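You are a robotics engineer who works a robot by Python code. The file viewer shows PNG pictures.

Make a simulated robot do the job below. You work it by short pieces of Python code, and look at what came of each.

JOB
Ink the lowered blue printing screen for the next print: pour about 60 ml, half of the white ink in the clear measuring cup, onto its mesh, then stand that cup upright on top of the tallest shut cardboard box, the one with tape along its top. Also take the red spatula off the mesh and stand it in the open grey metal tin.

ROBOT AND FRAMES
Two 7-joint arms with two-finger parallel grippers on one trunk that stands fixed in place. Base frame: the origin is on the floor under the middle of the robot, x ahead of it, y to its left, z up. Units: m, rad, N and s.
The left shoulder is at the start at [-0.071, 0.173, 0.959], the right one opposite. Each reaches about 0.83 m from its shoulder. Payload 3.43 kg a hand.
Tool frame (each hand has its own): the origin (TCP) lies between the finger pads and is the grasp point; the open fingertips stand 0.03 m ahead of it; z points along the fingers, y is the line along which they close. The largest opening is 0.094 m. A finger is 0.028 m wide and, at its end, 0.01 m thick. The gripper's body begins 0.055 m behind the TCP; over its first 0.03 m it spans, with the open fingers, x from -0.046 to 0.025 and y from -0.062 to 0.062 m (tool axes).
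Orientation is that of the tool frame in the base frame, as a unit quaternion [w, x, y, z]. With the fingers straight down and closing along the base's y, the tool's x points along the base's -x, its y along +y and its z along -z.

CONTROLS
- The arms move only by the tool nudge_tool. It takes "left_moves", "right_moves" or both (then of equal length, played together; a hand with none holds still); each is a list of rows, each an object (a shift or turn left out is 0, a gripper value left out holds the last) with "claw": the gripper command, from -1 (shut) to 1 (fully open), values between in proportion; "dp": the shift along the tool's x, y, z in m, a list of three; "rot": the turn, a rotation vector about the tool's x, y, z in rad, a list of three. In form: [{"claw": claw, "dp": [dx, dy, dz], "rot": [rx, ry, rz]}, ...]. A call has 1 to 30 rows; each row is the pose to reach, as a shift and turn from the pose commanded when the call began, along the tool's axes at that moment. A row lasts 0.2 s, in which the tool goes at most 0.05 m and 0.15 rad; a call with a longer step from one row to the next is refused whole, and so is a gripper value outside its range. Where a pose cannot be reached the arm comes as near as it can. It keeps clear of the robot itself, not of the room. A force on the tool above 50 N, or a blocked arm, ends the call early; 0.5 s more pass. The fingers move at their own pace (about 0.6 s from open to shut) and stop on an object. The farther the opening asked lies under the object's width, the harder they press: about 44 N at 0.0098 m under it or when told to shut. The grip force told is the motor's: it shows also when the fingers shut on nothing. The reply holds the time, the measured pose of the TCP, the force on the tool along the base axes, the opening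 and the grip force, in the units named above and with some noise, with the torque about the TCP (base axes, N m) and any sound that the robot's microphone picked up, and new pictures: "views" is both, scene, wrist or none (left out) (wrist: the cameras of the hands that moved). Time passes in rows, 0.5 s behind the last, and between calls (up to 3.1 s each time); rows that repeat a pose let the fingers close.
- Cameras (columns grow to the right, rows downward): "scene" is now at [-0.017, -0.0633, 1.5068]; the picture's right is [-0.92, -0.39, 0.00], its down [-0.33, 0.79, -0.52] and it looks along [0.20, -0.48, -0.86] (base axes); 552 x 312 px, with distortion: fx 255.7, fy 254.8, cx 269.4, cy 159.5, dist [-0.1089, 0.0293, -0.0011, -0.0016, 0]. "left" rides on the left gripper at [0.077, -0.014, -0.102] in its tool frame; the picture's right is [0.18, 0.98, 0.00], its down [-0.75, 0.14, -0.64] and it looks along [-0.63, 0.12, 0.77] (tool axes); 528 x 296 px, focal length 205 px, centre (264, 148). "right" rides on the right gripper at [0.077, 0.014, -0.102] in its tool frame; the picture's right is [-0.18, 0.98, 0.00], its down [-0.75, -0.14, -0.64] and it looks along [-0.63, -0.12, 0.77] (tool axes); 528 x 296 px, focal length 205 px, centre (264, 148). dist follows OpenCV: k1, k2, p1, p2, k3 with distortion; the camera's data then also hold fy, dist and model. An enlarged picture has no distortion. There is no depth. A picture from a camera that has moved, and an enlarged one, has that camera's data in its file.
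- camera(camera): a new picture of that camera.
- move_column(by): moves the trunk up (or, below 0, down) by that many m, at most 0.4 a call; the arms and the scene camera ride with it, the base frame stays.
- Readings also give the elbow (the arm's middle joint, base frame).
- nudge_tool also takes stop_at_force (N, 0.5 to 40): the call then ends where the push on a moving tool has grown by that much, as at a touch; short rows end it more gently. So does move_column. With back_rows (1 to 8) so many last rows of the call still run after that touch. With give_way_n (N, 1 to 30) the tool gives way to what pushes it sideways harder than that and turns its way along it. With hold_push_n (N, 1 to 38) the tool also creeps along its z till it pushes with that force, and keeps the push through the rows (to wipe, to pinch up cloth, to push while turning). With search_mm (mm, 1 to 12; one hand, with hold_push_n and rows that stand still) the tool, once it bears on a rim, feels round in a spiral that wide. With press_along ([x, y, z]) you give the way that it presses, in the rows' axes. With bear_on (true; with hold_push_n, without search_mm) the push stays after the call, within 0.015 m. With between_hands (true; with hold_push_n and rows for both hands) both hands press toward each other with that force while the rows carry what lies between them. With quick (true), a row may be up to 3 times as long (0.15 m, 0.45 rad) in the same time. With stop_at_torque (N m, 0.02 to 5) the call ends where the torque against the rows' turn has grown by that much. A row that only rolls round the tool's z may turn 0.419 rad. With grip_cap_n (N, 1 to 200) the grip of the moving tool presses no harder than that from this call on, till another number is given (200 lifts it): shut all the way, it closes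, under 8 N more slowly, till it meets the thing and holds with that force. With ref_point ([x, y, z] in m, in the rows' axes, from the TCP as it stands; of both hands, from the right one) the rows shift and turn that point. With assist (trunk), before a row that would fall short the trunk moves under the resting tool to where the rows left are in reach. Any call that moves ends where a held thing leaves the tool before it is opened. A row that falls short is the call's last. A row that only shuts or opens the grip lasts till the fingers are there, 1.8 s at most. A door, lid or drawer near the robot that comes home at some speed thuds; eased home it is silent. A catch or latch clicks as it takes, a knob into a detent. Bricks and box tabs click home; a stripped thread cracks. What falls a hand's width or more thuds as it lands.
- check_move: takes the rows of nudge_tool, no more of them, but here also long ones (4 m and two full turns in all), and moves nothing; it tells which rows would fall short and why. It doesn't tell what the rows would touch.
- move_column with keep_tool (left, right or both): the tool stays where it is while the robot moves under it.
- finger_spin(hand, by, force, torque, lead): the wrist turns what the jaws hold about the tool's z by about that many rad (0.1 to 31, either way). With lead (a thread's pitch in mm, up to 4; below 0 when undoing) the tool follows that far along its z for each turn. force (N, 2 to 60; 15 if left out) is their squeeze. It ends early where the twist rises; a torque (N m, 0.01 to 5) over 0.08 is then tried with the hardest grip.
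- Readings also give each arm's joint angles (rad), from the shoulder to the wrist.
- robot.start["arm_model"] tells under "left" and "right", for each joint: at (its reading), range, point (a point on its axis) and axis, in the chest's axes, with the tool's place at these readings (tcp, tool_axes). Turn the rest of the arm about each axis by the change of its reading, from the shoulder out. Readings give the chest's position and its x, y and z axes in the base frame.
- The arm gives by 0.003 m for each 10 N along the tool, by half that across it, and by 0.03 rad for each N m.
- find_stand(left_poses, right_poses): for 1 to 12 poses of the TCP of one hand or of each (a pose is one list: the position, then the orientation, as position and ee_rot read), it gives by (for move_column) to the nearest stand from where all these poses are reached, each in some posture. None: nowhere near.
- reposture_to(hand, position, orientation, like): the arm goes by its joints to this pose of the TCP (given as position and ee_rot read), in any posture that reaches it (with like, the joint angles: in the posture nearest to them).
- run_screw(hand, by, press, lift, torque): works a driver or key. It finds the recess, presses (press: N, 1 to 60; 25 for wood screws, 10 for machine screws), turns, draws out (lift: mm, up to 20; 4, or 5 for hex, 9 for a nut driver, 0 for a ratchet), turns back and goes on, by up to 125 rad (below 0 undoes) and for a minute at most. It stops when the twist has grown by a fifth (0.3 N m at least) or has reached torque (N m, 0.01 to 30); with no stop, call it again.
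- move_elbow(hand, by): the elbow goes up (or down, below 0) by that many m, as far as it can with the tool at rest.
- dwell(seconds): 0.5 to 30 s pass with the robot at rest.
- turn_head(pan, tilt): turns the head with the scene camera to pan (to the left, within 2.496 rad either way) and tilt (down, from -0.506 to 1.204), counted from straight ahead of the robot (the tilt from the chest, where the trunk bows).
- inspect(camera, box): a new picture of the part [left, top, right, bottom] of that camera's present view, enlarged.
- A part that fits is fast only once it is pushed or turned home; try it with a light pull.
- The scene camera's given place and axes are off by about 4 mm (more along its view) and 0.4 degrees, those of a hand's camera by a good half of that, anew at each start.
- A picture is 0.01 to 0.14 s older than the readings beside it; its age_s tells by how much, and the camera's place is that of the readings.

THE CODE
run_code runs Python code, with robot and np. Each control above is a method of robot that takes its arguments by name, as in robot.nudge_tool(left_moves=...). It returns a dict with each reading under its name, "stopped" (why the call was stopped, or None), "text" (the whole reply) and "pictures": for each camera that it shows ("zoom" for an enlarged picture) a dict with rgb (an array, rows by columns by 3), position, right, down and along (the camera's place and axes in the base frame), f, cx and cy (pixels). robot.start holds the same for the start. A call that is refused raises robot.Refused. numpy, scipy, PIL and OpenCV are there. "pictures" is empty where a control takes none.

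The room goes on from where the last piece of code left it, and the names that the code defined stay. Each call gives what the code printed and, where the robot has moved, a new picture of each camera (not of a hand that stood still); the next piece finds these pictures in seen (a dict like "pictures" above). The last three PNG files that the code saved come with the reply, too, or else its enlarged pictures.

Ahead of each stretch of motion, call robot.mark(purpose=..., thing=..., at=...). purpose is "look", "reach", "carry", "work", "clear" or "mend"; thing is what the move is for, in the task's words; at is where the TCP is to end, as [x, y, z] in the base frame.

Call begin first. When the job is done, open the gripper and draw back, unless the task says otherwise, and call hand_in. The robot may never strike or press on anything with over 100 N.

Request:
begin()

```text
The code runs in /workdir/runs/start0.
clock: 0.0
left_position: [0.2974, -0.0148, 1.18]
left_ee_rot: [0.0, 0.0, 1.0, 0.0]
left_force: [0.4, -0.5, -0.5]
left_moment: [0.0, 0.0, 0.0]
left_width: 0.094
left_gripper_force: 0.0
left_joint angles: [-0.885, 0.447, -0.033, 0.859, -0.372, 1.965, 0.702]
left_elbow: [0.0842, 0.1423, 1.2385]
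right_position: [0.2408, -0.3562, 1.2076]
right_ee_rot: [0.0, 0.0, 1.0, 0.0]
right_force: [0.6, 0.1, 0.2]
right_moment: [0.01, -0.01, -0.01]
right_width: 0.0941
right_gripper_force: 0.0
right_joint angles: [0.297, -0.07, 0.257, 0.993, -0.353, 1.998, -0.251]
right_elbow: [-0.0046, -0.2804, 1.259]
trunk travel left (down, up): [-0.238, 0.098]
chest position: [-0.1006, -0.0005, 0.9648]
chest axes: [[0.9856, 0.0, -0.1692], [0.0, 1.0, 0.0], [0.1692, 0.0, 0.9856]]
head pan, tilt: [-1.173, 1.026]
at 0 s; pictures: scene, right, left
```

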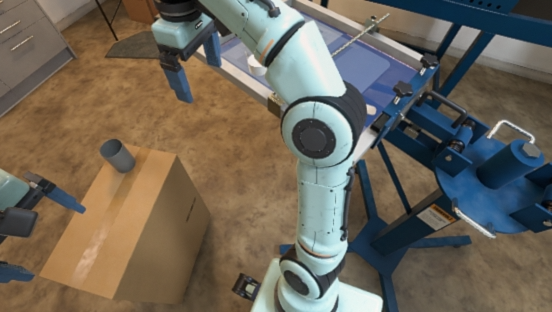

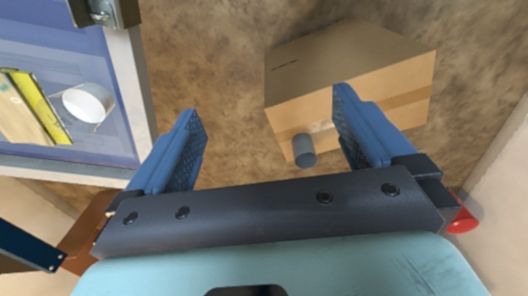

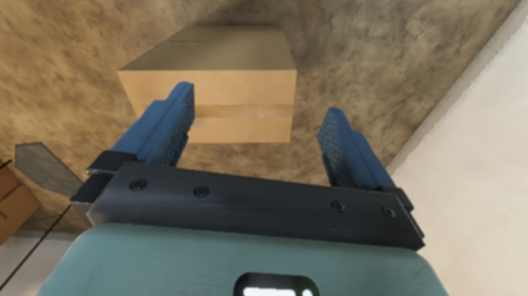

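```python
import numpy as np, json
from PIL import Image
s=robot.start
print(s.keys())
for k,p in s['pictures'].items():
    print(k,{a:(b if a!='rgb' else b.shape) for a,b in p.items()})
print(s['arm_model'])
def up(p,name,k=3):
    im=Image.fromarray(p['rgb']); im=im.resize((im.width*k,im.height*k),Image.LANCZOS); im.save(name)
up(s['pictures']['scene'],'a.png');up(s['pictures']['right'],'b.png');up(s['pictures']['left'],'c.png')
```

```text
dict_keys(['stopped', 'text', 'clock', 'left_position', 'left_ee_rot', 'left_force', 'left_moment', 'left_width', 'left_gripper_force', 'left_joint angles', 'left_elbow', 'right_position', 'right_ee_rot', 'right_force', 'right_moment', 'right_width', 'right_gripper_force', 'right_joint angles', 'right_elbow', 'trunk travel left (down, up)', 'chest position', 'chest axes', 'head pan, tilt', 'pictures', 'arm_model'])
scene {'position': array([-0.017 , -0.0633,  1.5068]), 'right': array([-0.9221, -0.3871,  0.    ]), 'down': array([-0.3312,  0.789 , -0.5174]), 'along': array([ 0.2003, -0.4771, -0.8557]), 'f': 255.7, 'cx': 269.4, 'cy': 159.5, 'fy': 254.8, 'dist': array([-0.1089,  0.0293, -0.0011, -0.0016,  0.    ]), 'model': 'radial', 'age_s': 0.093, 'rgb': (312, 552, 3)}
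right {'position': array([ 0.1658, -0.341 ,  1.3087]), 'right': array([1.835e-01, 9.830e-01, 6.000e-04]), 'down': array([ 0.753 , -0.141 ,  0.6427]), 'along': array([ 0.6319, -0.1175, -0.7661]), 'f': 204.6, 'cx': 264.0, 'cy': 148.0, 'age_s': 0.08, 'rgb': (296, 528, 3)}
left {'position': array([ 0.221 , -0.0312,  1.2829]), 'right': array([-1.818e-01,  9.833e-01, -6.000e-04]), 'down': array([0.7537, 0.1396, 0.6422]), 'along': array([ 0.6316,  0.1163, -0.7665]), 'f': 204.6, 'cx': 264.0, 'cy': 148.0, 'age_s': 0.074, 'rgb': (296, 528, 3)}
{'left': {'at': [-0.88523, 0.44646, -0.03316, 0.8587, -0.37263, 1.96454, 0.70197], 'range': [[-2.25147, 2.25147], [-1.46608, 2.05949], [-2.56563, 2.56563], [0.03491, 2.56563], [-2.86234, 2.86234], [-2.00713, 2.00713], [-3.00197, 3.00197]], 'point': [[0.03, 0.1192, -0.1485], [0.03, 0.1734, 0.0], [0.0564, 0.173, 0.093], [0.1393, 0.1442, 0.304], [0.1928, 0.1054, 0.3812], [0.3203, -0.0152, 0.4819], [0.3322, -0.0152, 0.4129]], 'axis': [[0.0, 0.3429, 0.9394], [0.774, 0.5948, -0.2171], [-0.2733, 0.0046, -0.9619], [0.7547, 0.621, -0.2115], [-0.6301, 0.5963, -0.4975], [0.6364, 0.7636, 0.1093], [-0.1692, 0.0, 0.9856]], 'slides': [False, False, False, False, False, False, False], 'tcp': [0.355, -0.0152, 0.2798], 'tool_axes': [[-0.9856, 0.0, -0.1692], [0.0, 1.0, 0.0], [0.1692, 0.0, -0.9856]]}, 'right': {'at': [0.29723, -0.06929, 0.25744, 0.99257, -0.35256, 1.99753, -0.2515], 'range': [[-2.25147, 2.25147], [-1.46608, 2.05949], [-2.56563, 2.56563], [0.03491, 2.56563], [-2.86234, 2.86234], [-2.00713, 2.00713], [-3.00197, 3.00197]], 'point': [[0.03, -0.1192, -0.1485], [0.03, -0.1734, 0.0], [0.0236, -0.2047, 0.0913], [0.0441, -0.2797, 0.3061], [0.0988, -0.3097, 0.3863], [0.2605, -0.3556, 0.4991], [0.2723, -0.3556, 0.4301]], 'axis': [[0.0, 0.3429, -0.9394], [0.2929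, 0.8982, 0.3279], [-0.0661, -0.3231, 0.9441], [0.0405, 0.9445, 0.326], [0.7988, -0.2266, 0.5573], [0.2452, 0.9685, 0.0423], [0.1694, 0.0002, -0.9856]], 'slides': [False, False, False, False, False, False, False], 'tcp': [0.2952, -0.3556, 0.297], 'tool_axes': [[-0.9856, 0.0, -0.1694], [0.0, 1.0, 0.0002], [0.1694, 0.0002, -0.9856]]}}
at 0 s; pictures: a.png, b.png, c.png
```

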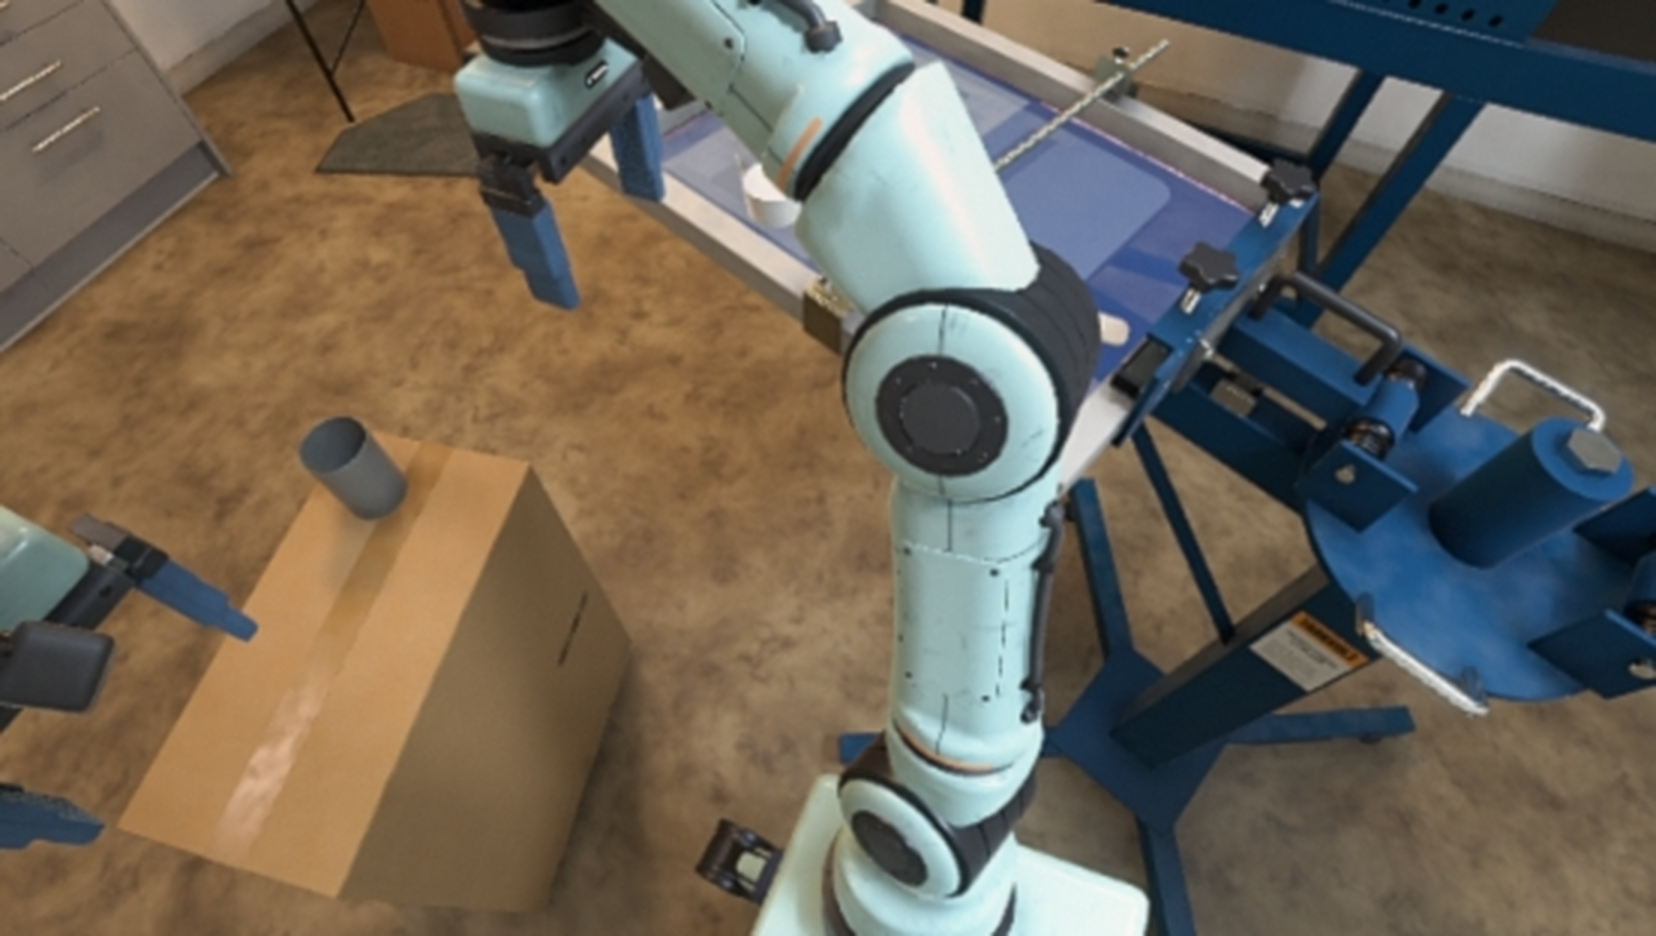

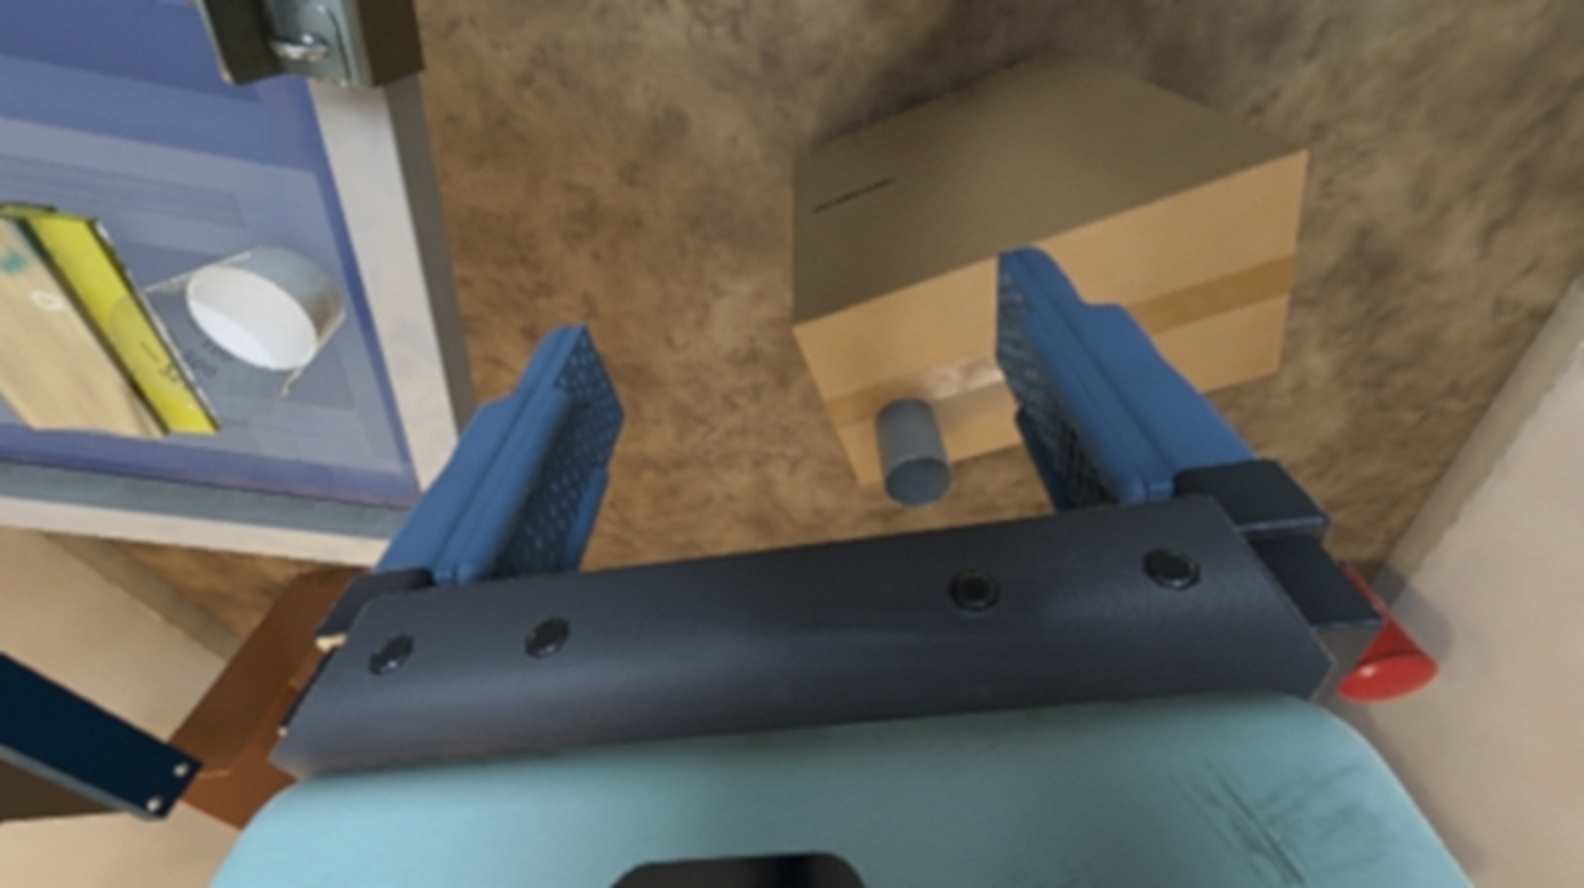

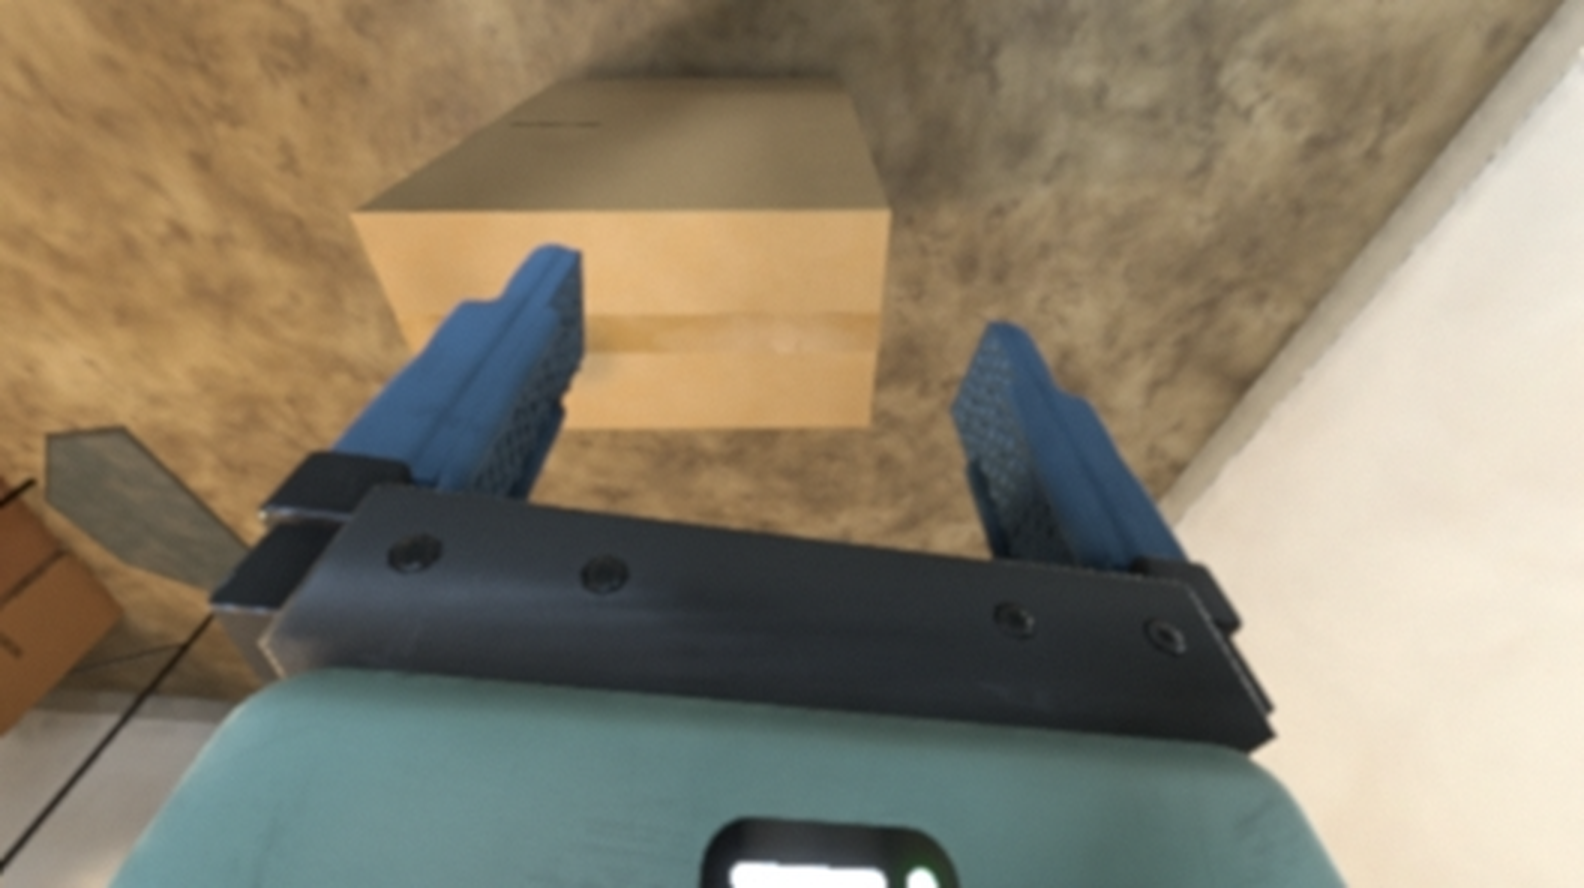

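```python
import cv2
from scipy.spatial.transform import Rotation as Rot
def ray(p,u,v):
    if 'dist' in p and p.get('dist') is not None:
        K=np.array([[p['f'],0,p['cx']],[0,p.get('fy',p['f']),p['cy']],[0,0,1]])
        xy=cv2.undistortPointsIter(np.array([[[u,v]]],float),K,np.array(p['dist']),None,None,(3,50,1e-9))[0,0]
    else:
        xy=np.array([(u-p['cx'])/p['f'],(v-p['cy'])/p.get('fy',p['f'])])
    d=xy[0]*np.array(p['right'])+xy[1]*np.array(p['down'])+np.array(p['along'])
    return np.array(p['position']),d/np.linalg.norm(d)
def proj(p,X):
    d=np.array(X)-p['position']; x,y,z=d@p['right'],d@p['down'],d@p['along']
    x/=z;y/=z
    if p.get('dist') is not None:
        k1,k2,p1,p2,k3=p['dist']; r2=x*x+y*y; k=1+k1*r2+k2*r2*r2+k3*r2**3
        x,y=x*k+2*p1*x*y+p2*(r2+2*x*x), y*k+p1*(r2+2*y*y)+2*p2*x*y
    return np.array([p['f']*x+p['cx'],p.get('fy',p['f'])*y+p['cy']])
def onz(p,u,v,z):
    o,d=ray(p,u,v); return o+d*(z-o[2])/d[2]
def tri(*rs):
    A=np.zeros((3,3));b=np.zeros(3)
    for o,d in rs:
        M=np.eye(3)-np.outer(d,d);A+=M;b+=M@o
    X=np.linalg.solve(A,b)
    return X,[float(np.linalg.norm(np.cross(X-o,d))) for o,d in rs]
def zoom(cam,box,name):
    r=robot.inspect(camera=cam,box=box); p=r['pictures']['zoom']; Image.fromarray(p['rgb']).save(name); return p
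S0=s['pictures']
z1=zoom('right',[0,40,160,170],'a.png')
z2=zoom('scene',[200,0,330,100],'b.png')
z3=zoom('scene',[320,0,460,150],'c.png')
for z in (z1,z2,z3): print({a:(b if a!='rgb' else b.shape) for a,b in z.items()})
```

```text
{'position': array([ 0.1658, -0.341 ,  1.3087]), 'right': array([1.835e-01, 9.830e-01, 6.000e-04]), 'down': array([ 0.753 , -0.141 ,  0.6427]), 'along': array([ 0.6319, -0.1175, -0.7661]), 'f': 465.8, 'cx': 601.1, 'cy': 245.9, 'age_s': 0.08, 'rgb': (296, 528, 3)}
{'position': array([-0.017 , -0.0633,  1.5068]), 'right': array([-0.9221, -0.3871,  0.    ]), 'down': array([-0.3312,  0.789 , -0.5174]), 'along': array([ 0.2003, -0.4771, -0.8557]), 'f': 747.8, 'cx': 288.7, 'cy': 490.0, 'age_s': 0.093, 'rgb': (315, 552, 3)}
{'position': array([-0.017 , -0.0633,  1.5068]), 'right': array([-0.9221, -0.3871,  0.    ]), 'down': array([-0.3312,  0.789 , -0.5174]), 'along': array([ 0.2003, -0.4771, -0.8557]), 'f': 486.3, 'cx': 28.4, 'cy': 332.7, 'age_s': 0.093, 'rgb': (315, 552, 3)}
at 0 s; pictures: a.png, b.png, c.png
```

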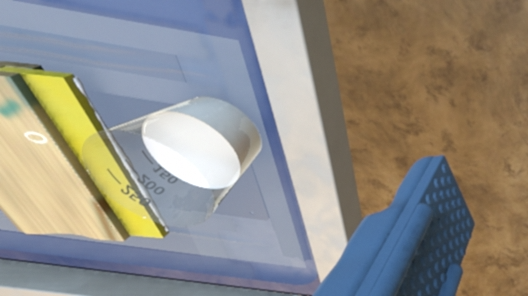

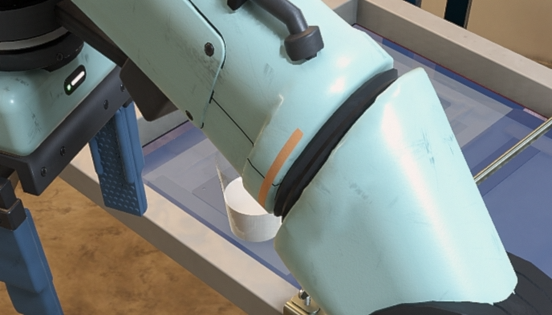

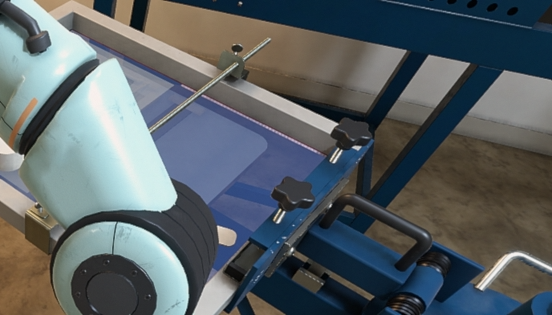

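```python
sc,rc,lc=S0['scene'],S0['right'],S0['left']
def R3(p,u,v): return ray(p,(u+.5)/3-.5,(v+.5)/3-.5)
print('nr',tri(R3(sc,528,462),R3(rc,794,326),R3(lc,354,213)))
print('nl',tri(R3(sc,337,897),R3(rc,1308,150),R3(lc,889,209)))
print('fl',tri(R3(sc,118,826),R3(rc,1279,371),R3(lc,869,425)))
print('tin top',tri(R3(sc,333,446),R3(rc,917,481)))
print('ink top',tri(ray(z1,191,150),ray(z2,251,197)))
za=zoom('scene',[90,125,150,185],'a.png')
zb=zoom('right',[275,120,335,180],'b.png')
zc=zoom('right',[35,75,125,145],'c.png')
```

```text
nr (array([ 0.49794698, -0.39844639,  0.70566778]), [0.006837304960543496, 0.003699070669745815, 0.0037594383855523504])
nl (array([0.40401897, 0.09704334, 0.70353468]), [0.006332412735434603, 0.0014817615911819405, 0.005610213390200992])
fl (array([0.65738828, 0.14559194, 0.70382537]), [0.006462437263904804, 0.0008620202094144122, 0.006643682444366211])
tin top (array([ 0.67628688, -0.28907462,  0.79075536]), [0.0023693282350779133, 0.0023693282350780863])
ink top (array([ 0.27348464, -0.66012028,  1.00312772]), [0.003779252371331518, 0.00377925237133144])
at 0 s; pictures: a.png, b.png, c.png
```

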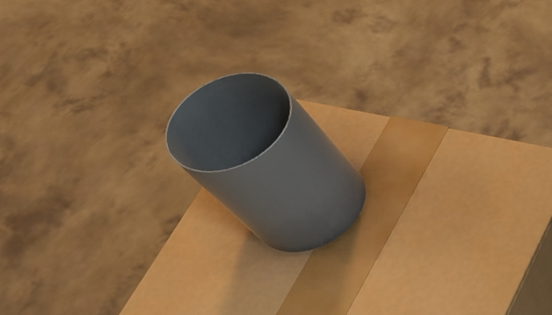

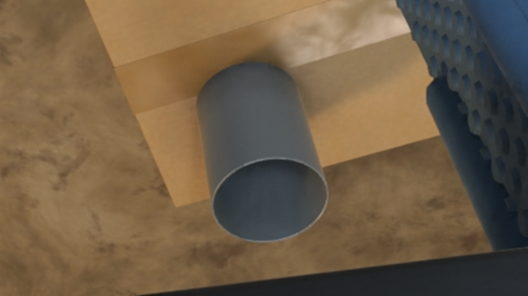

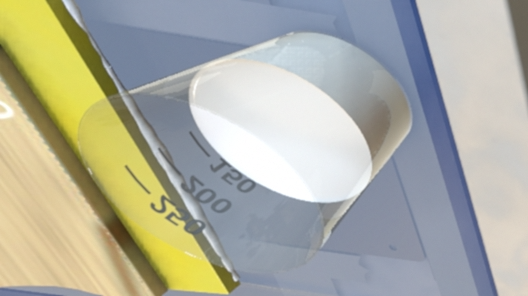

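```python
robot.mark(purpose="look",thing="lowered blue printing screen",at=list(s['right_position']))
r=robot.turn_head(pan=-1.35,tilt=0.6)
print(r['text']); H1=r['pictures']['scene']; up(H1,'a.png')
print({a:(b if a!='rgb' else b.shape) for a,b in H1.items()})
```

```text
clock: 1.3
left_position: [0.2974, -0.0148, 1.18]
left_ee_rot: [0.0, 0.0, 1.0, 0.0]
left_force: [0.1, 1.6, 0.3]
left_moment: [0.05, 0.02, 0.01]
left_width: 0.094
left_gripper_force: 0.1
left_joint angles: [-0.885, 0.447, -0.033, 0.859, -0.374, 1.965, 0.702]
left_elbow: [0.0842, 0.1423, 1.2385]
right_position: [0.2408, -0.3562, 1.2076]
right_ee_rot: [0.0, 0.0, 1.0, 0.0]
right_force: [-0.1, 0.2, -0.3]
right_moment: [-0.02, -0.04, 0.01]
right_width: 0.0941
right_gripper_force: 0.0
right_joint angles: [0.297, -0.07, 0.257, 0.993, -0.353, 1.998, -0.251]
right_elbow: [-0.0046, -0.2804, 1.259]
trunk travel left (down, up): [-0.238, 0.098]
chest position: [-0.1006, -0.0005, 0.9647]
chest axes: [[0.9856, 0.0, -0.1692], [0.0, 1.0, 0.0], [0.1692, 0.0, 0.9856]]
head pan, tilt: [-1.347, 0.599]
{'position': array([-0.0238, -0.0872,  1.5411]), 'right': array([-0.9753, -0.2208,  0.    ]), 'down': array([-0.1246,  0.5502, -0.8257]), 'along': array([ 0.1823, -0.8053, -0.5641]), 'f': 255.7, 'cx': 269.4, 'cy': 159.5, 'fy': 254.8, 'dist': array([-0.1089,  0.0293, -0.0011, -0.0016,  0.    ]), 'model': 'radial', 'age_s': 0.068, 'rgb': (312, 552, 3)}
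at 1 s; pictures: scene, a.png
```

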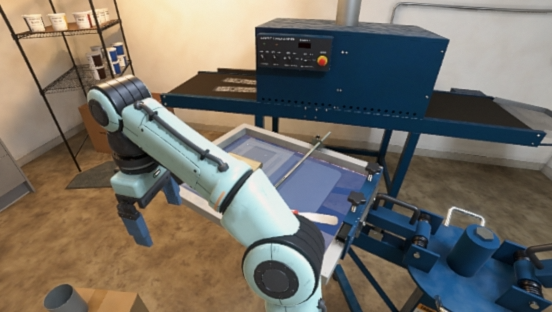

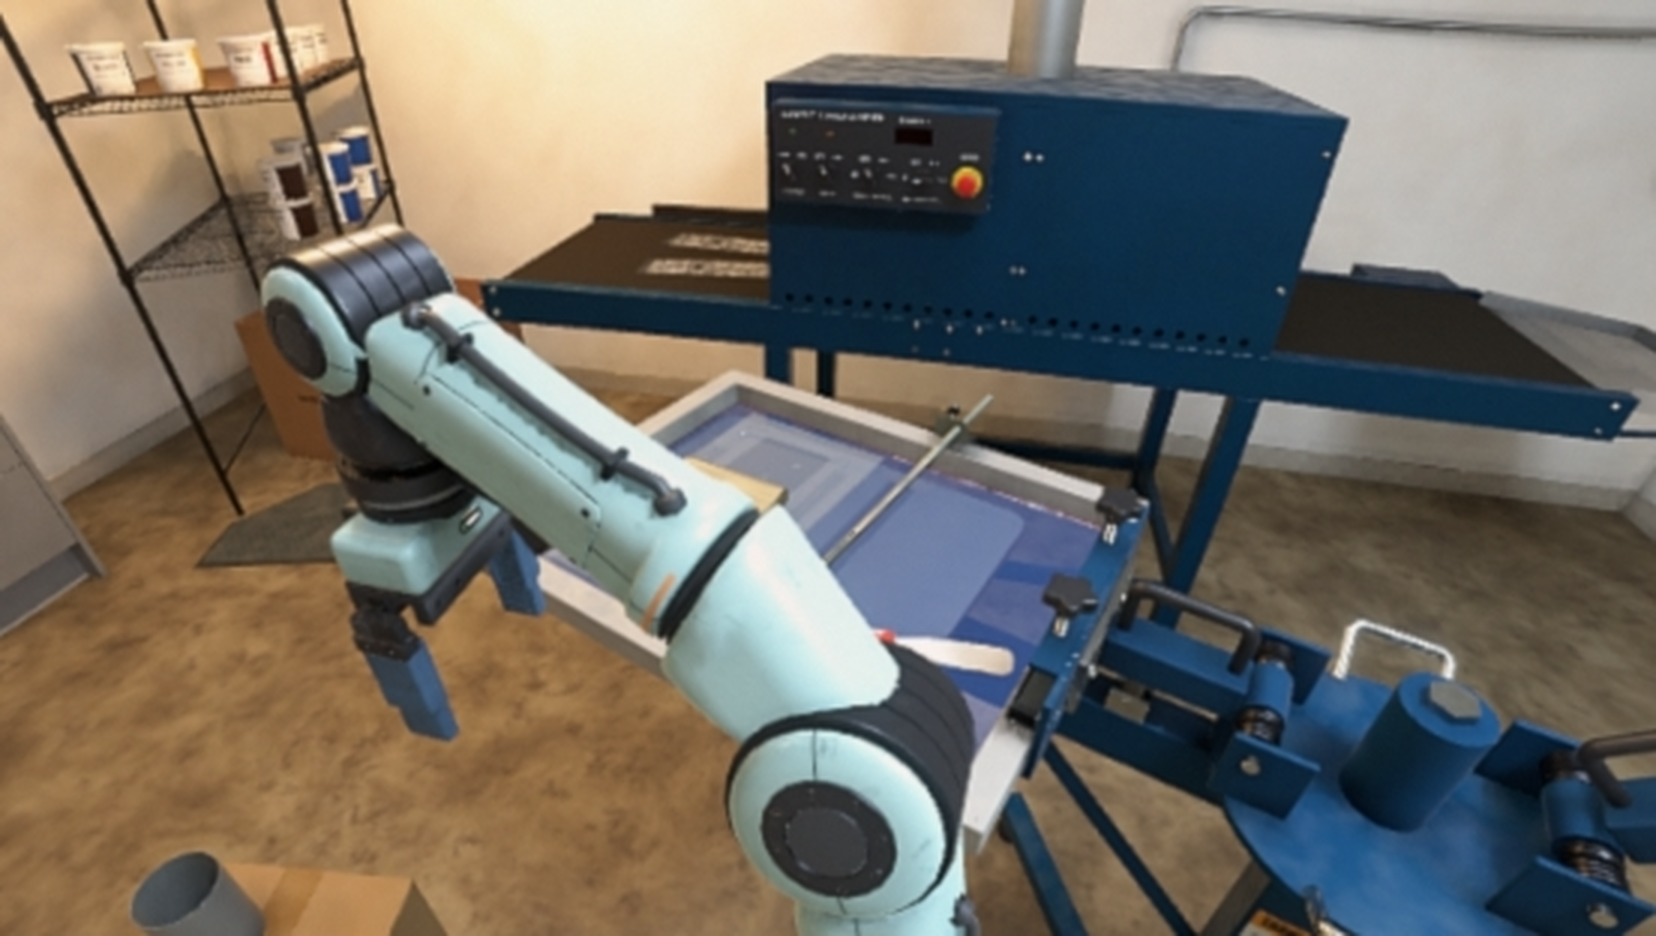

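```python
h1a=zoom('scene',[165,105,305,185],'a.png')
h1b=zoom('scene',[270,180,400,255],'b.png')
h1c=zoom('right',[0,0,180,100],'c.png')
```

```text
at 1 s; pictures: a.png, b.png, c.png
```

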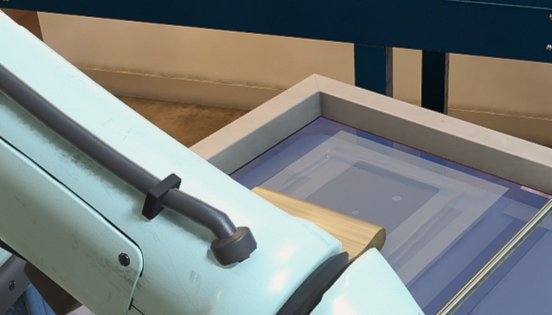

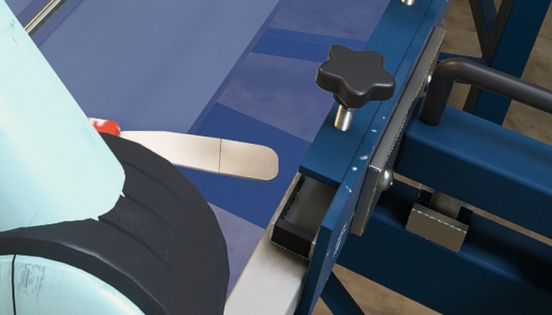

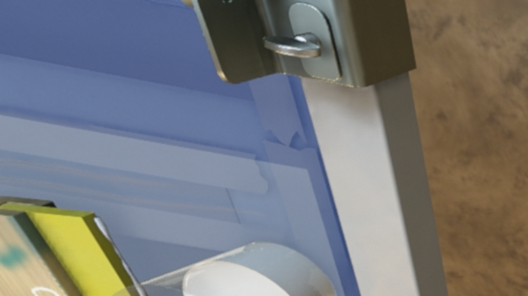

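```python
def plane(r1,r2):
    n=np.cross(r1[1],r2[1]); return r1[0],n/np.linalg.norm(n)
def hit(r,pl): 
    o,d=r; return o+d*((pl[0]-o)@pl[1])/(d@pl[1])
up(z2,'a.png',3); up(zc,'b.png',3); up(z1,'c.png',3)
pl=plane(R3(rc,418,75),R3(rc,474,405)); print('outer bottom',hit(ray(z2,62,178),pl),hit(ray(z2,255,313),pl))
print('tin',tri(ray(za,229,122),ray(zb,270,200)))
```

```text
outer bottom [ 0.56832329 -0.71578443  0.90082664] [ 0.22504111 -0.55184955  0.95262693]
tin (array([ 0.66905186, -0.28717029,  0.79965153]), [0.0011590254613912969, 0.0011590254613912465])
at 1 s; pictures: a.png, b.png, c.png
```

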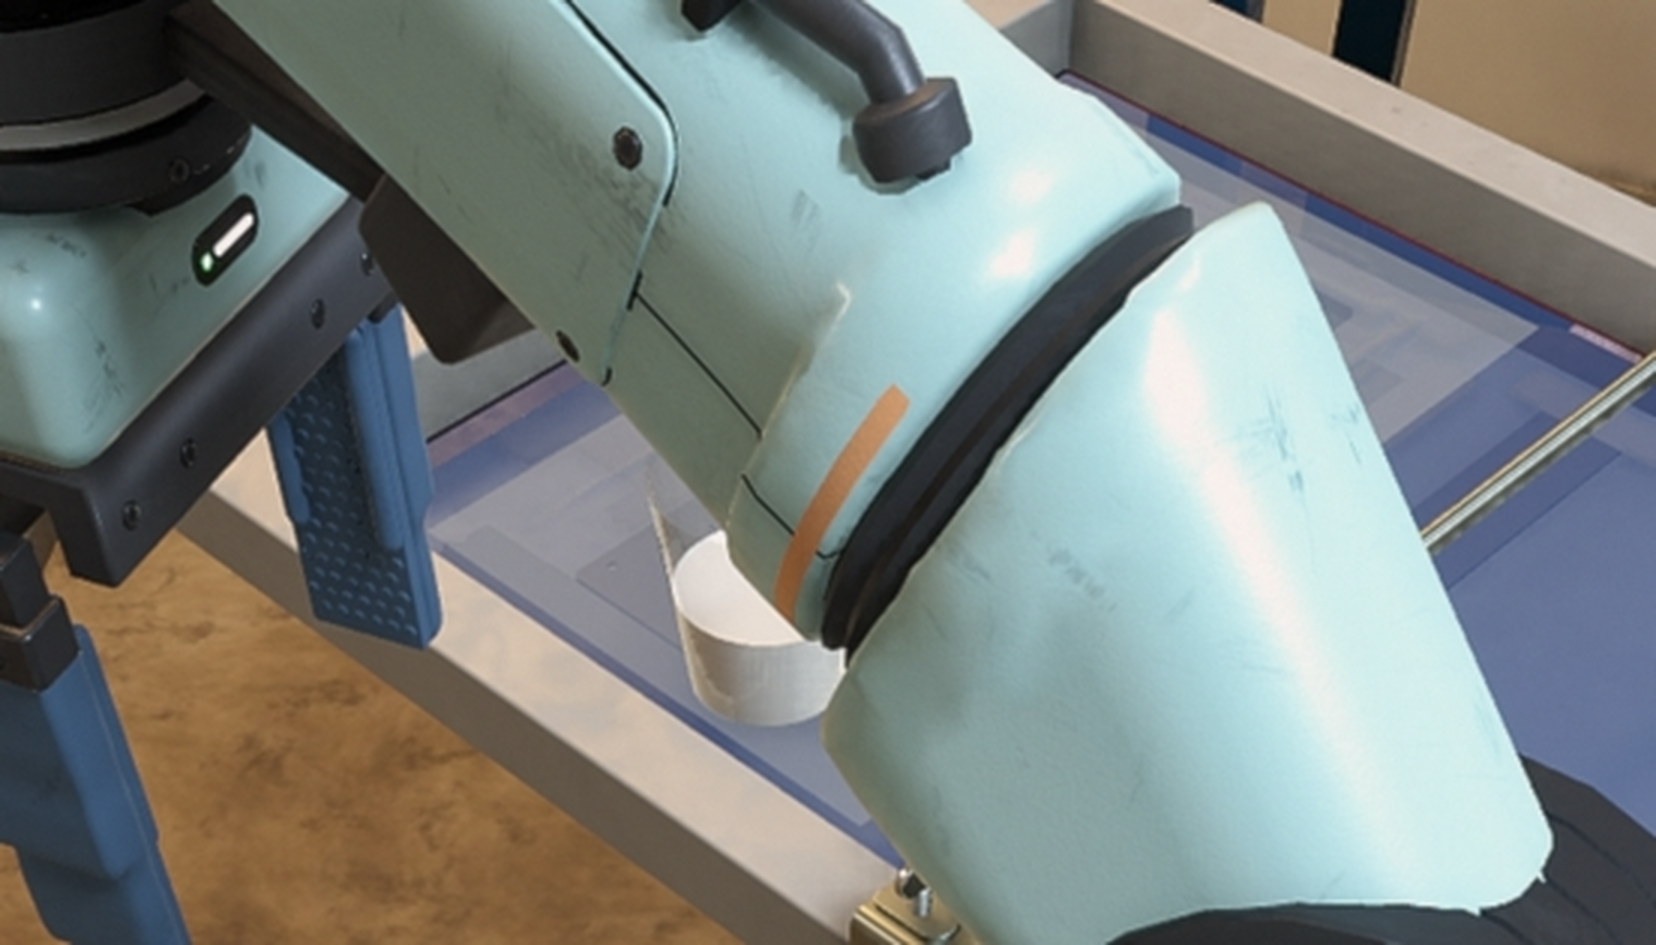

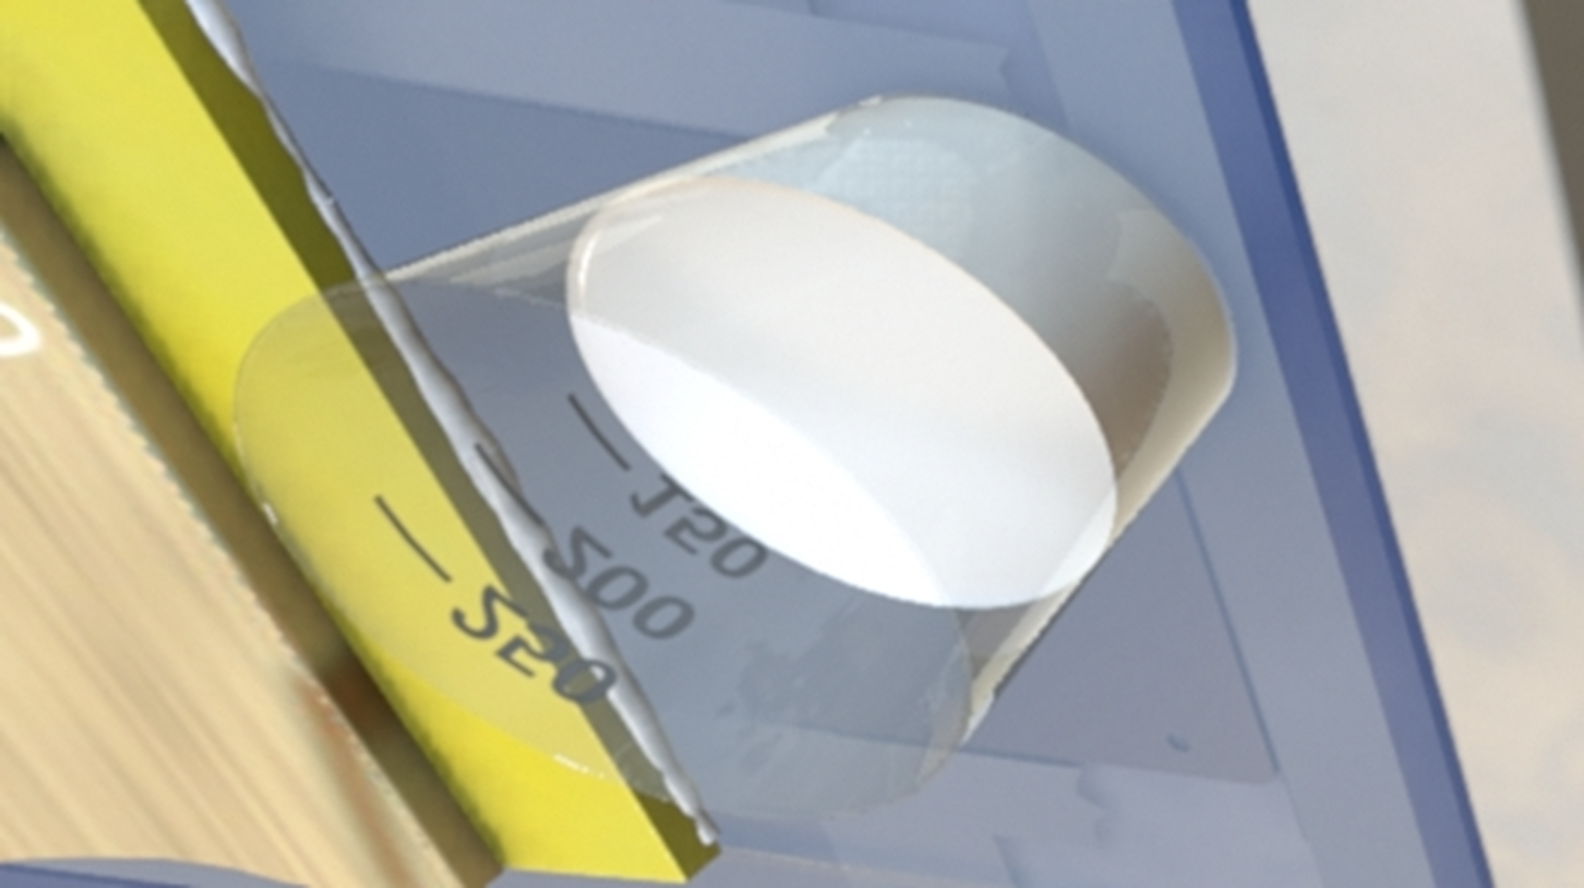

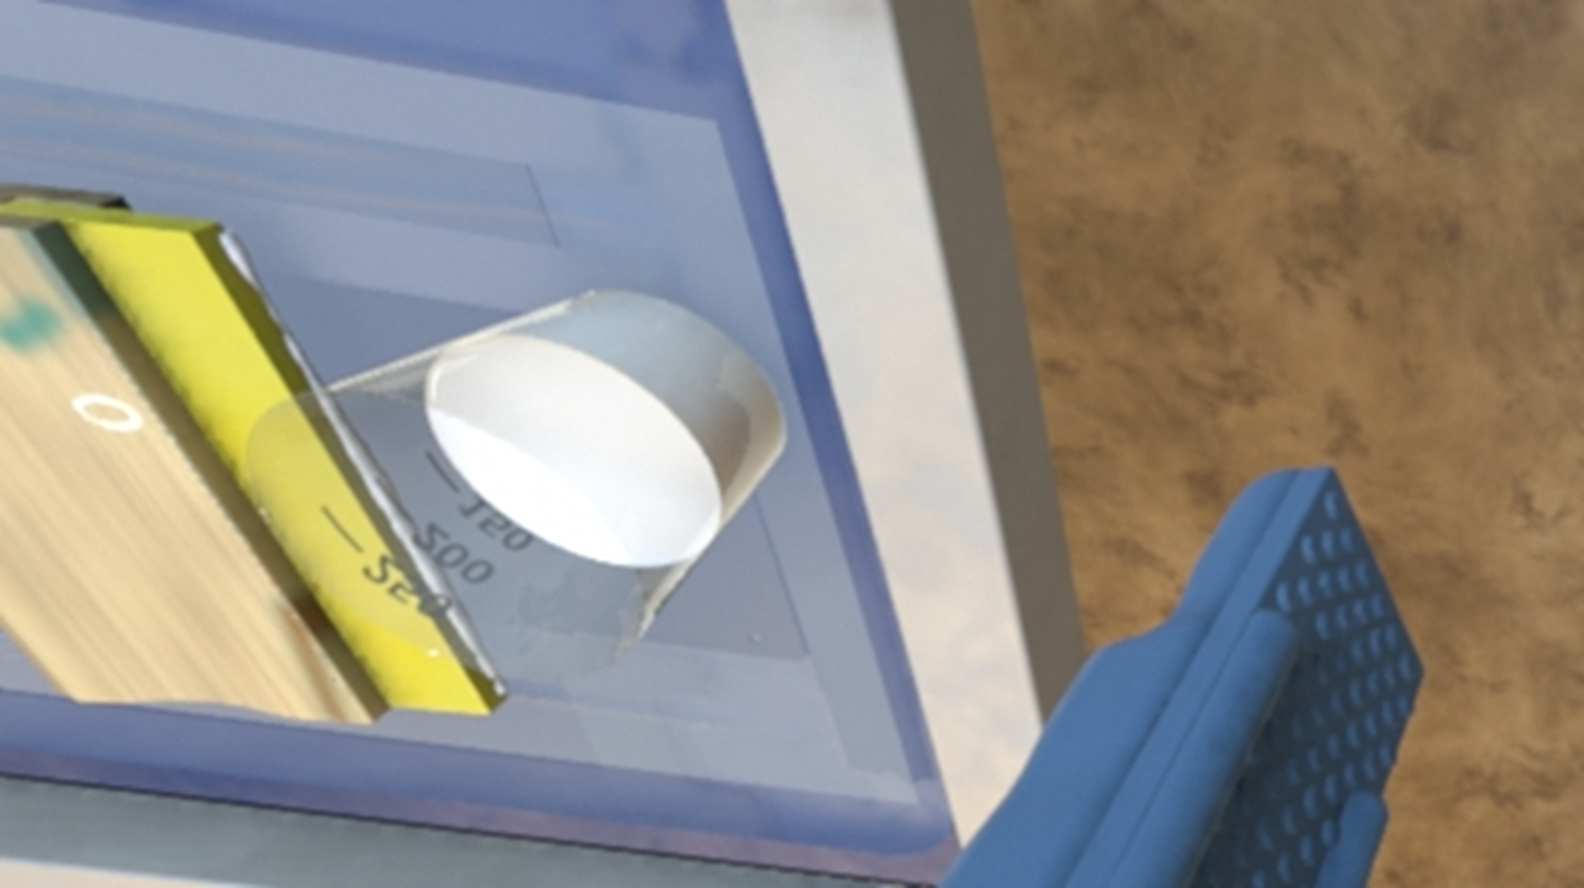

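```python
from scipy.optimize import least_squares
obs=[]
def add(p,lvl,pts): 
    for u,v in pts: obs.append((R3(p,u,v),lvl))
add(zc,1,[(568,280),(590,215),(700,178),(850,210),(1000,300),(1090,410),(1116,500),(1085,575),(980,607),(850,580),(720,510),(620,410)])
add(zc,0,[(930,95),(1050,130),(1150,205),(1220,300),(1236,360)])
add(zc,2,[(235,410),(260,335),(330,292),(420,280),(570,315),(700,375),(850,490),(940,600),(972,700),(940,775),(830,820),(580,768),(400,660),(270,512)])
add(z2,1,[(675,585),(690,548),(720,532),(700,628),(760,645),(800,641)])
add(z2,0,[(700,700),(730,720),(775,726),(820,715)])
def res(x):
    out=[]
    for (o,d),l in obs:
        z,rr=x[2+2*l],x[3+2*l]; P=o+d*(z-o[2])/d[2]; out.append(np.hypot(P[0]-x[0],P[1]-x[1])-rr)
    return out
f=least_squares(res,[.27,-.66,.96,.03,1,.033,1.05,.038]); print(f.x.round(4),np.std(f.fun))
zm=f.x[2]
for nm,pts,zz in [('inner top',[(725,0),(958,840)],0.035),('outer top',[(892,0),(1040,720)],.035),('outer bot',[(972,0),(1083,660)],0),('front bar inner bottom',[(0,775),(900,885)],0),('sq',[(222,228),(505,695)],0.01),('sq wood',[(75,700),(370,722),(30,228)],0.03)]:
    print(nm,[ (lambda o,d:o+d*(zm+zz-o[2])/d[2])(*R3(z1,*q)).round(3) for q in pts])
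def onz3(p,u,v,z):
    o,d=R3(p,u,v); return (o+d*(z-o[2])/d[2]).round(4)
for nm,pts,zz in [('inner top',[(440,555),(895,870)],0.035),('outer top',[(210,490),(850,940)],.035),('outer bot',[(180,530),(745,940)],0),('front bar inner bottom',[(428,440),(565,362),(1068,70)],0),('far bar in bot',[(1640,362)],0)]:
    print(nm,[onz3(z2,*q,zm+zz) for q in pts])
print('spat',onz(h1b,277,165,zm),onz(h1b,120,132,zm+.01))
```

```text
[ 0.284  -0.6918  0.9393  0.0303  0.9782  0.0342  1.0229  0.04  ] 0.0009009754218824177
inner top [array([ 0.194, -0.583,  0.974]), array([ 0.433, -0.677,  0.974])]
outer top [array([ 0.2  , -0.548,  0.974]), array([ 0.391, -0.623,  0.974])]
outer bot [array([ 0.207, -0.551,  0.939]), array([ 0.393, -0.625,  0.939])]
front bar inner bottom [array([ 0.37 , -1.026,  0.939]), array([ 0.479, -0.747,  0.939])]
sq [array([ 0.219, -0.764,  0.949]), array([ 0.366, -0.81 ,  0.949])]
sq wood [array([ 0.332, -0.916,  0.969]), array([ 0.356, -0.834,  0.969]), array([ 0.208, -0.786,  0.969])]
inner top [array([ 0.4053, -0.6628,  0.9743]), array([ 0.1891, -0.5781,  0.9743])]
outer top [array([ 0.5034, -0.6628,  0.9743]), array([ 0.1905, -0.5432,  0.9743])]
outer bot [array([ 0.5353, -0.6759,  0.9393]), array([ 0.2375, -0.5608,  0.9393])]
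front bar inner bottom [array([ 0.4725, -0.7648,  0.9393]), array([ 0.4448, -0.8342,  0.9393]), array([ 0.3288, -1.1336,  0.9393])]
far bar in bot [array([ 0.0268, -1.0096,  0.9393])]
spat [-0.11146714 -0.66084772  0.93934188] [ 0.0119424  -0.65884716  0.94934188]
at 1 s; pictures: none, as the robot has not moved
```

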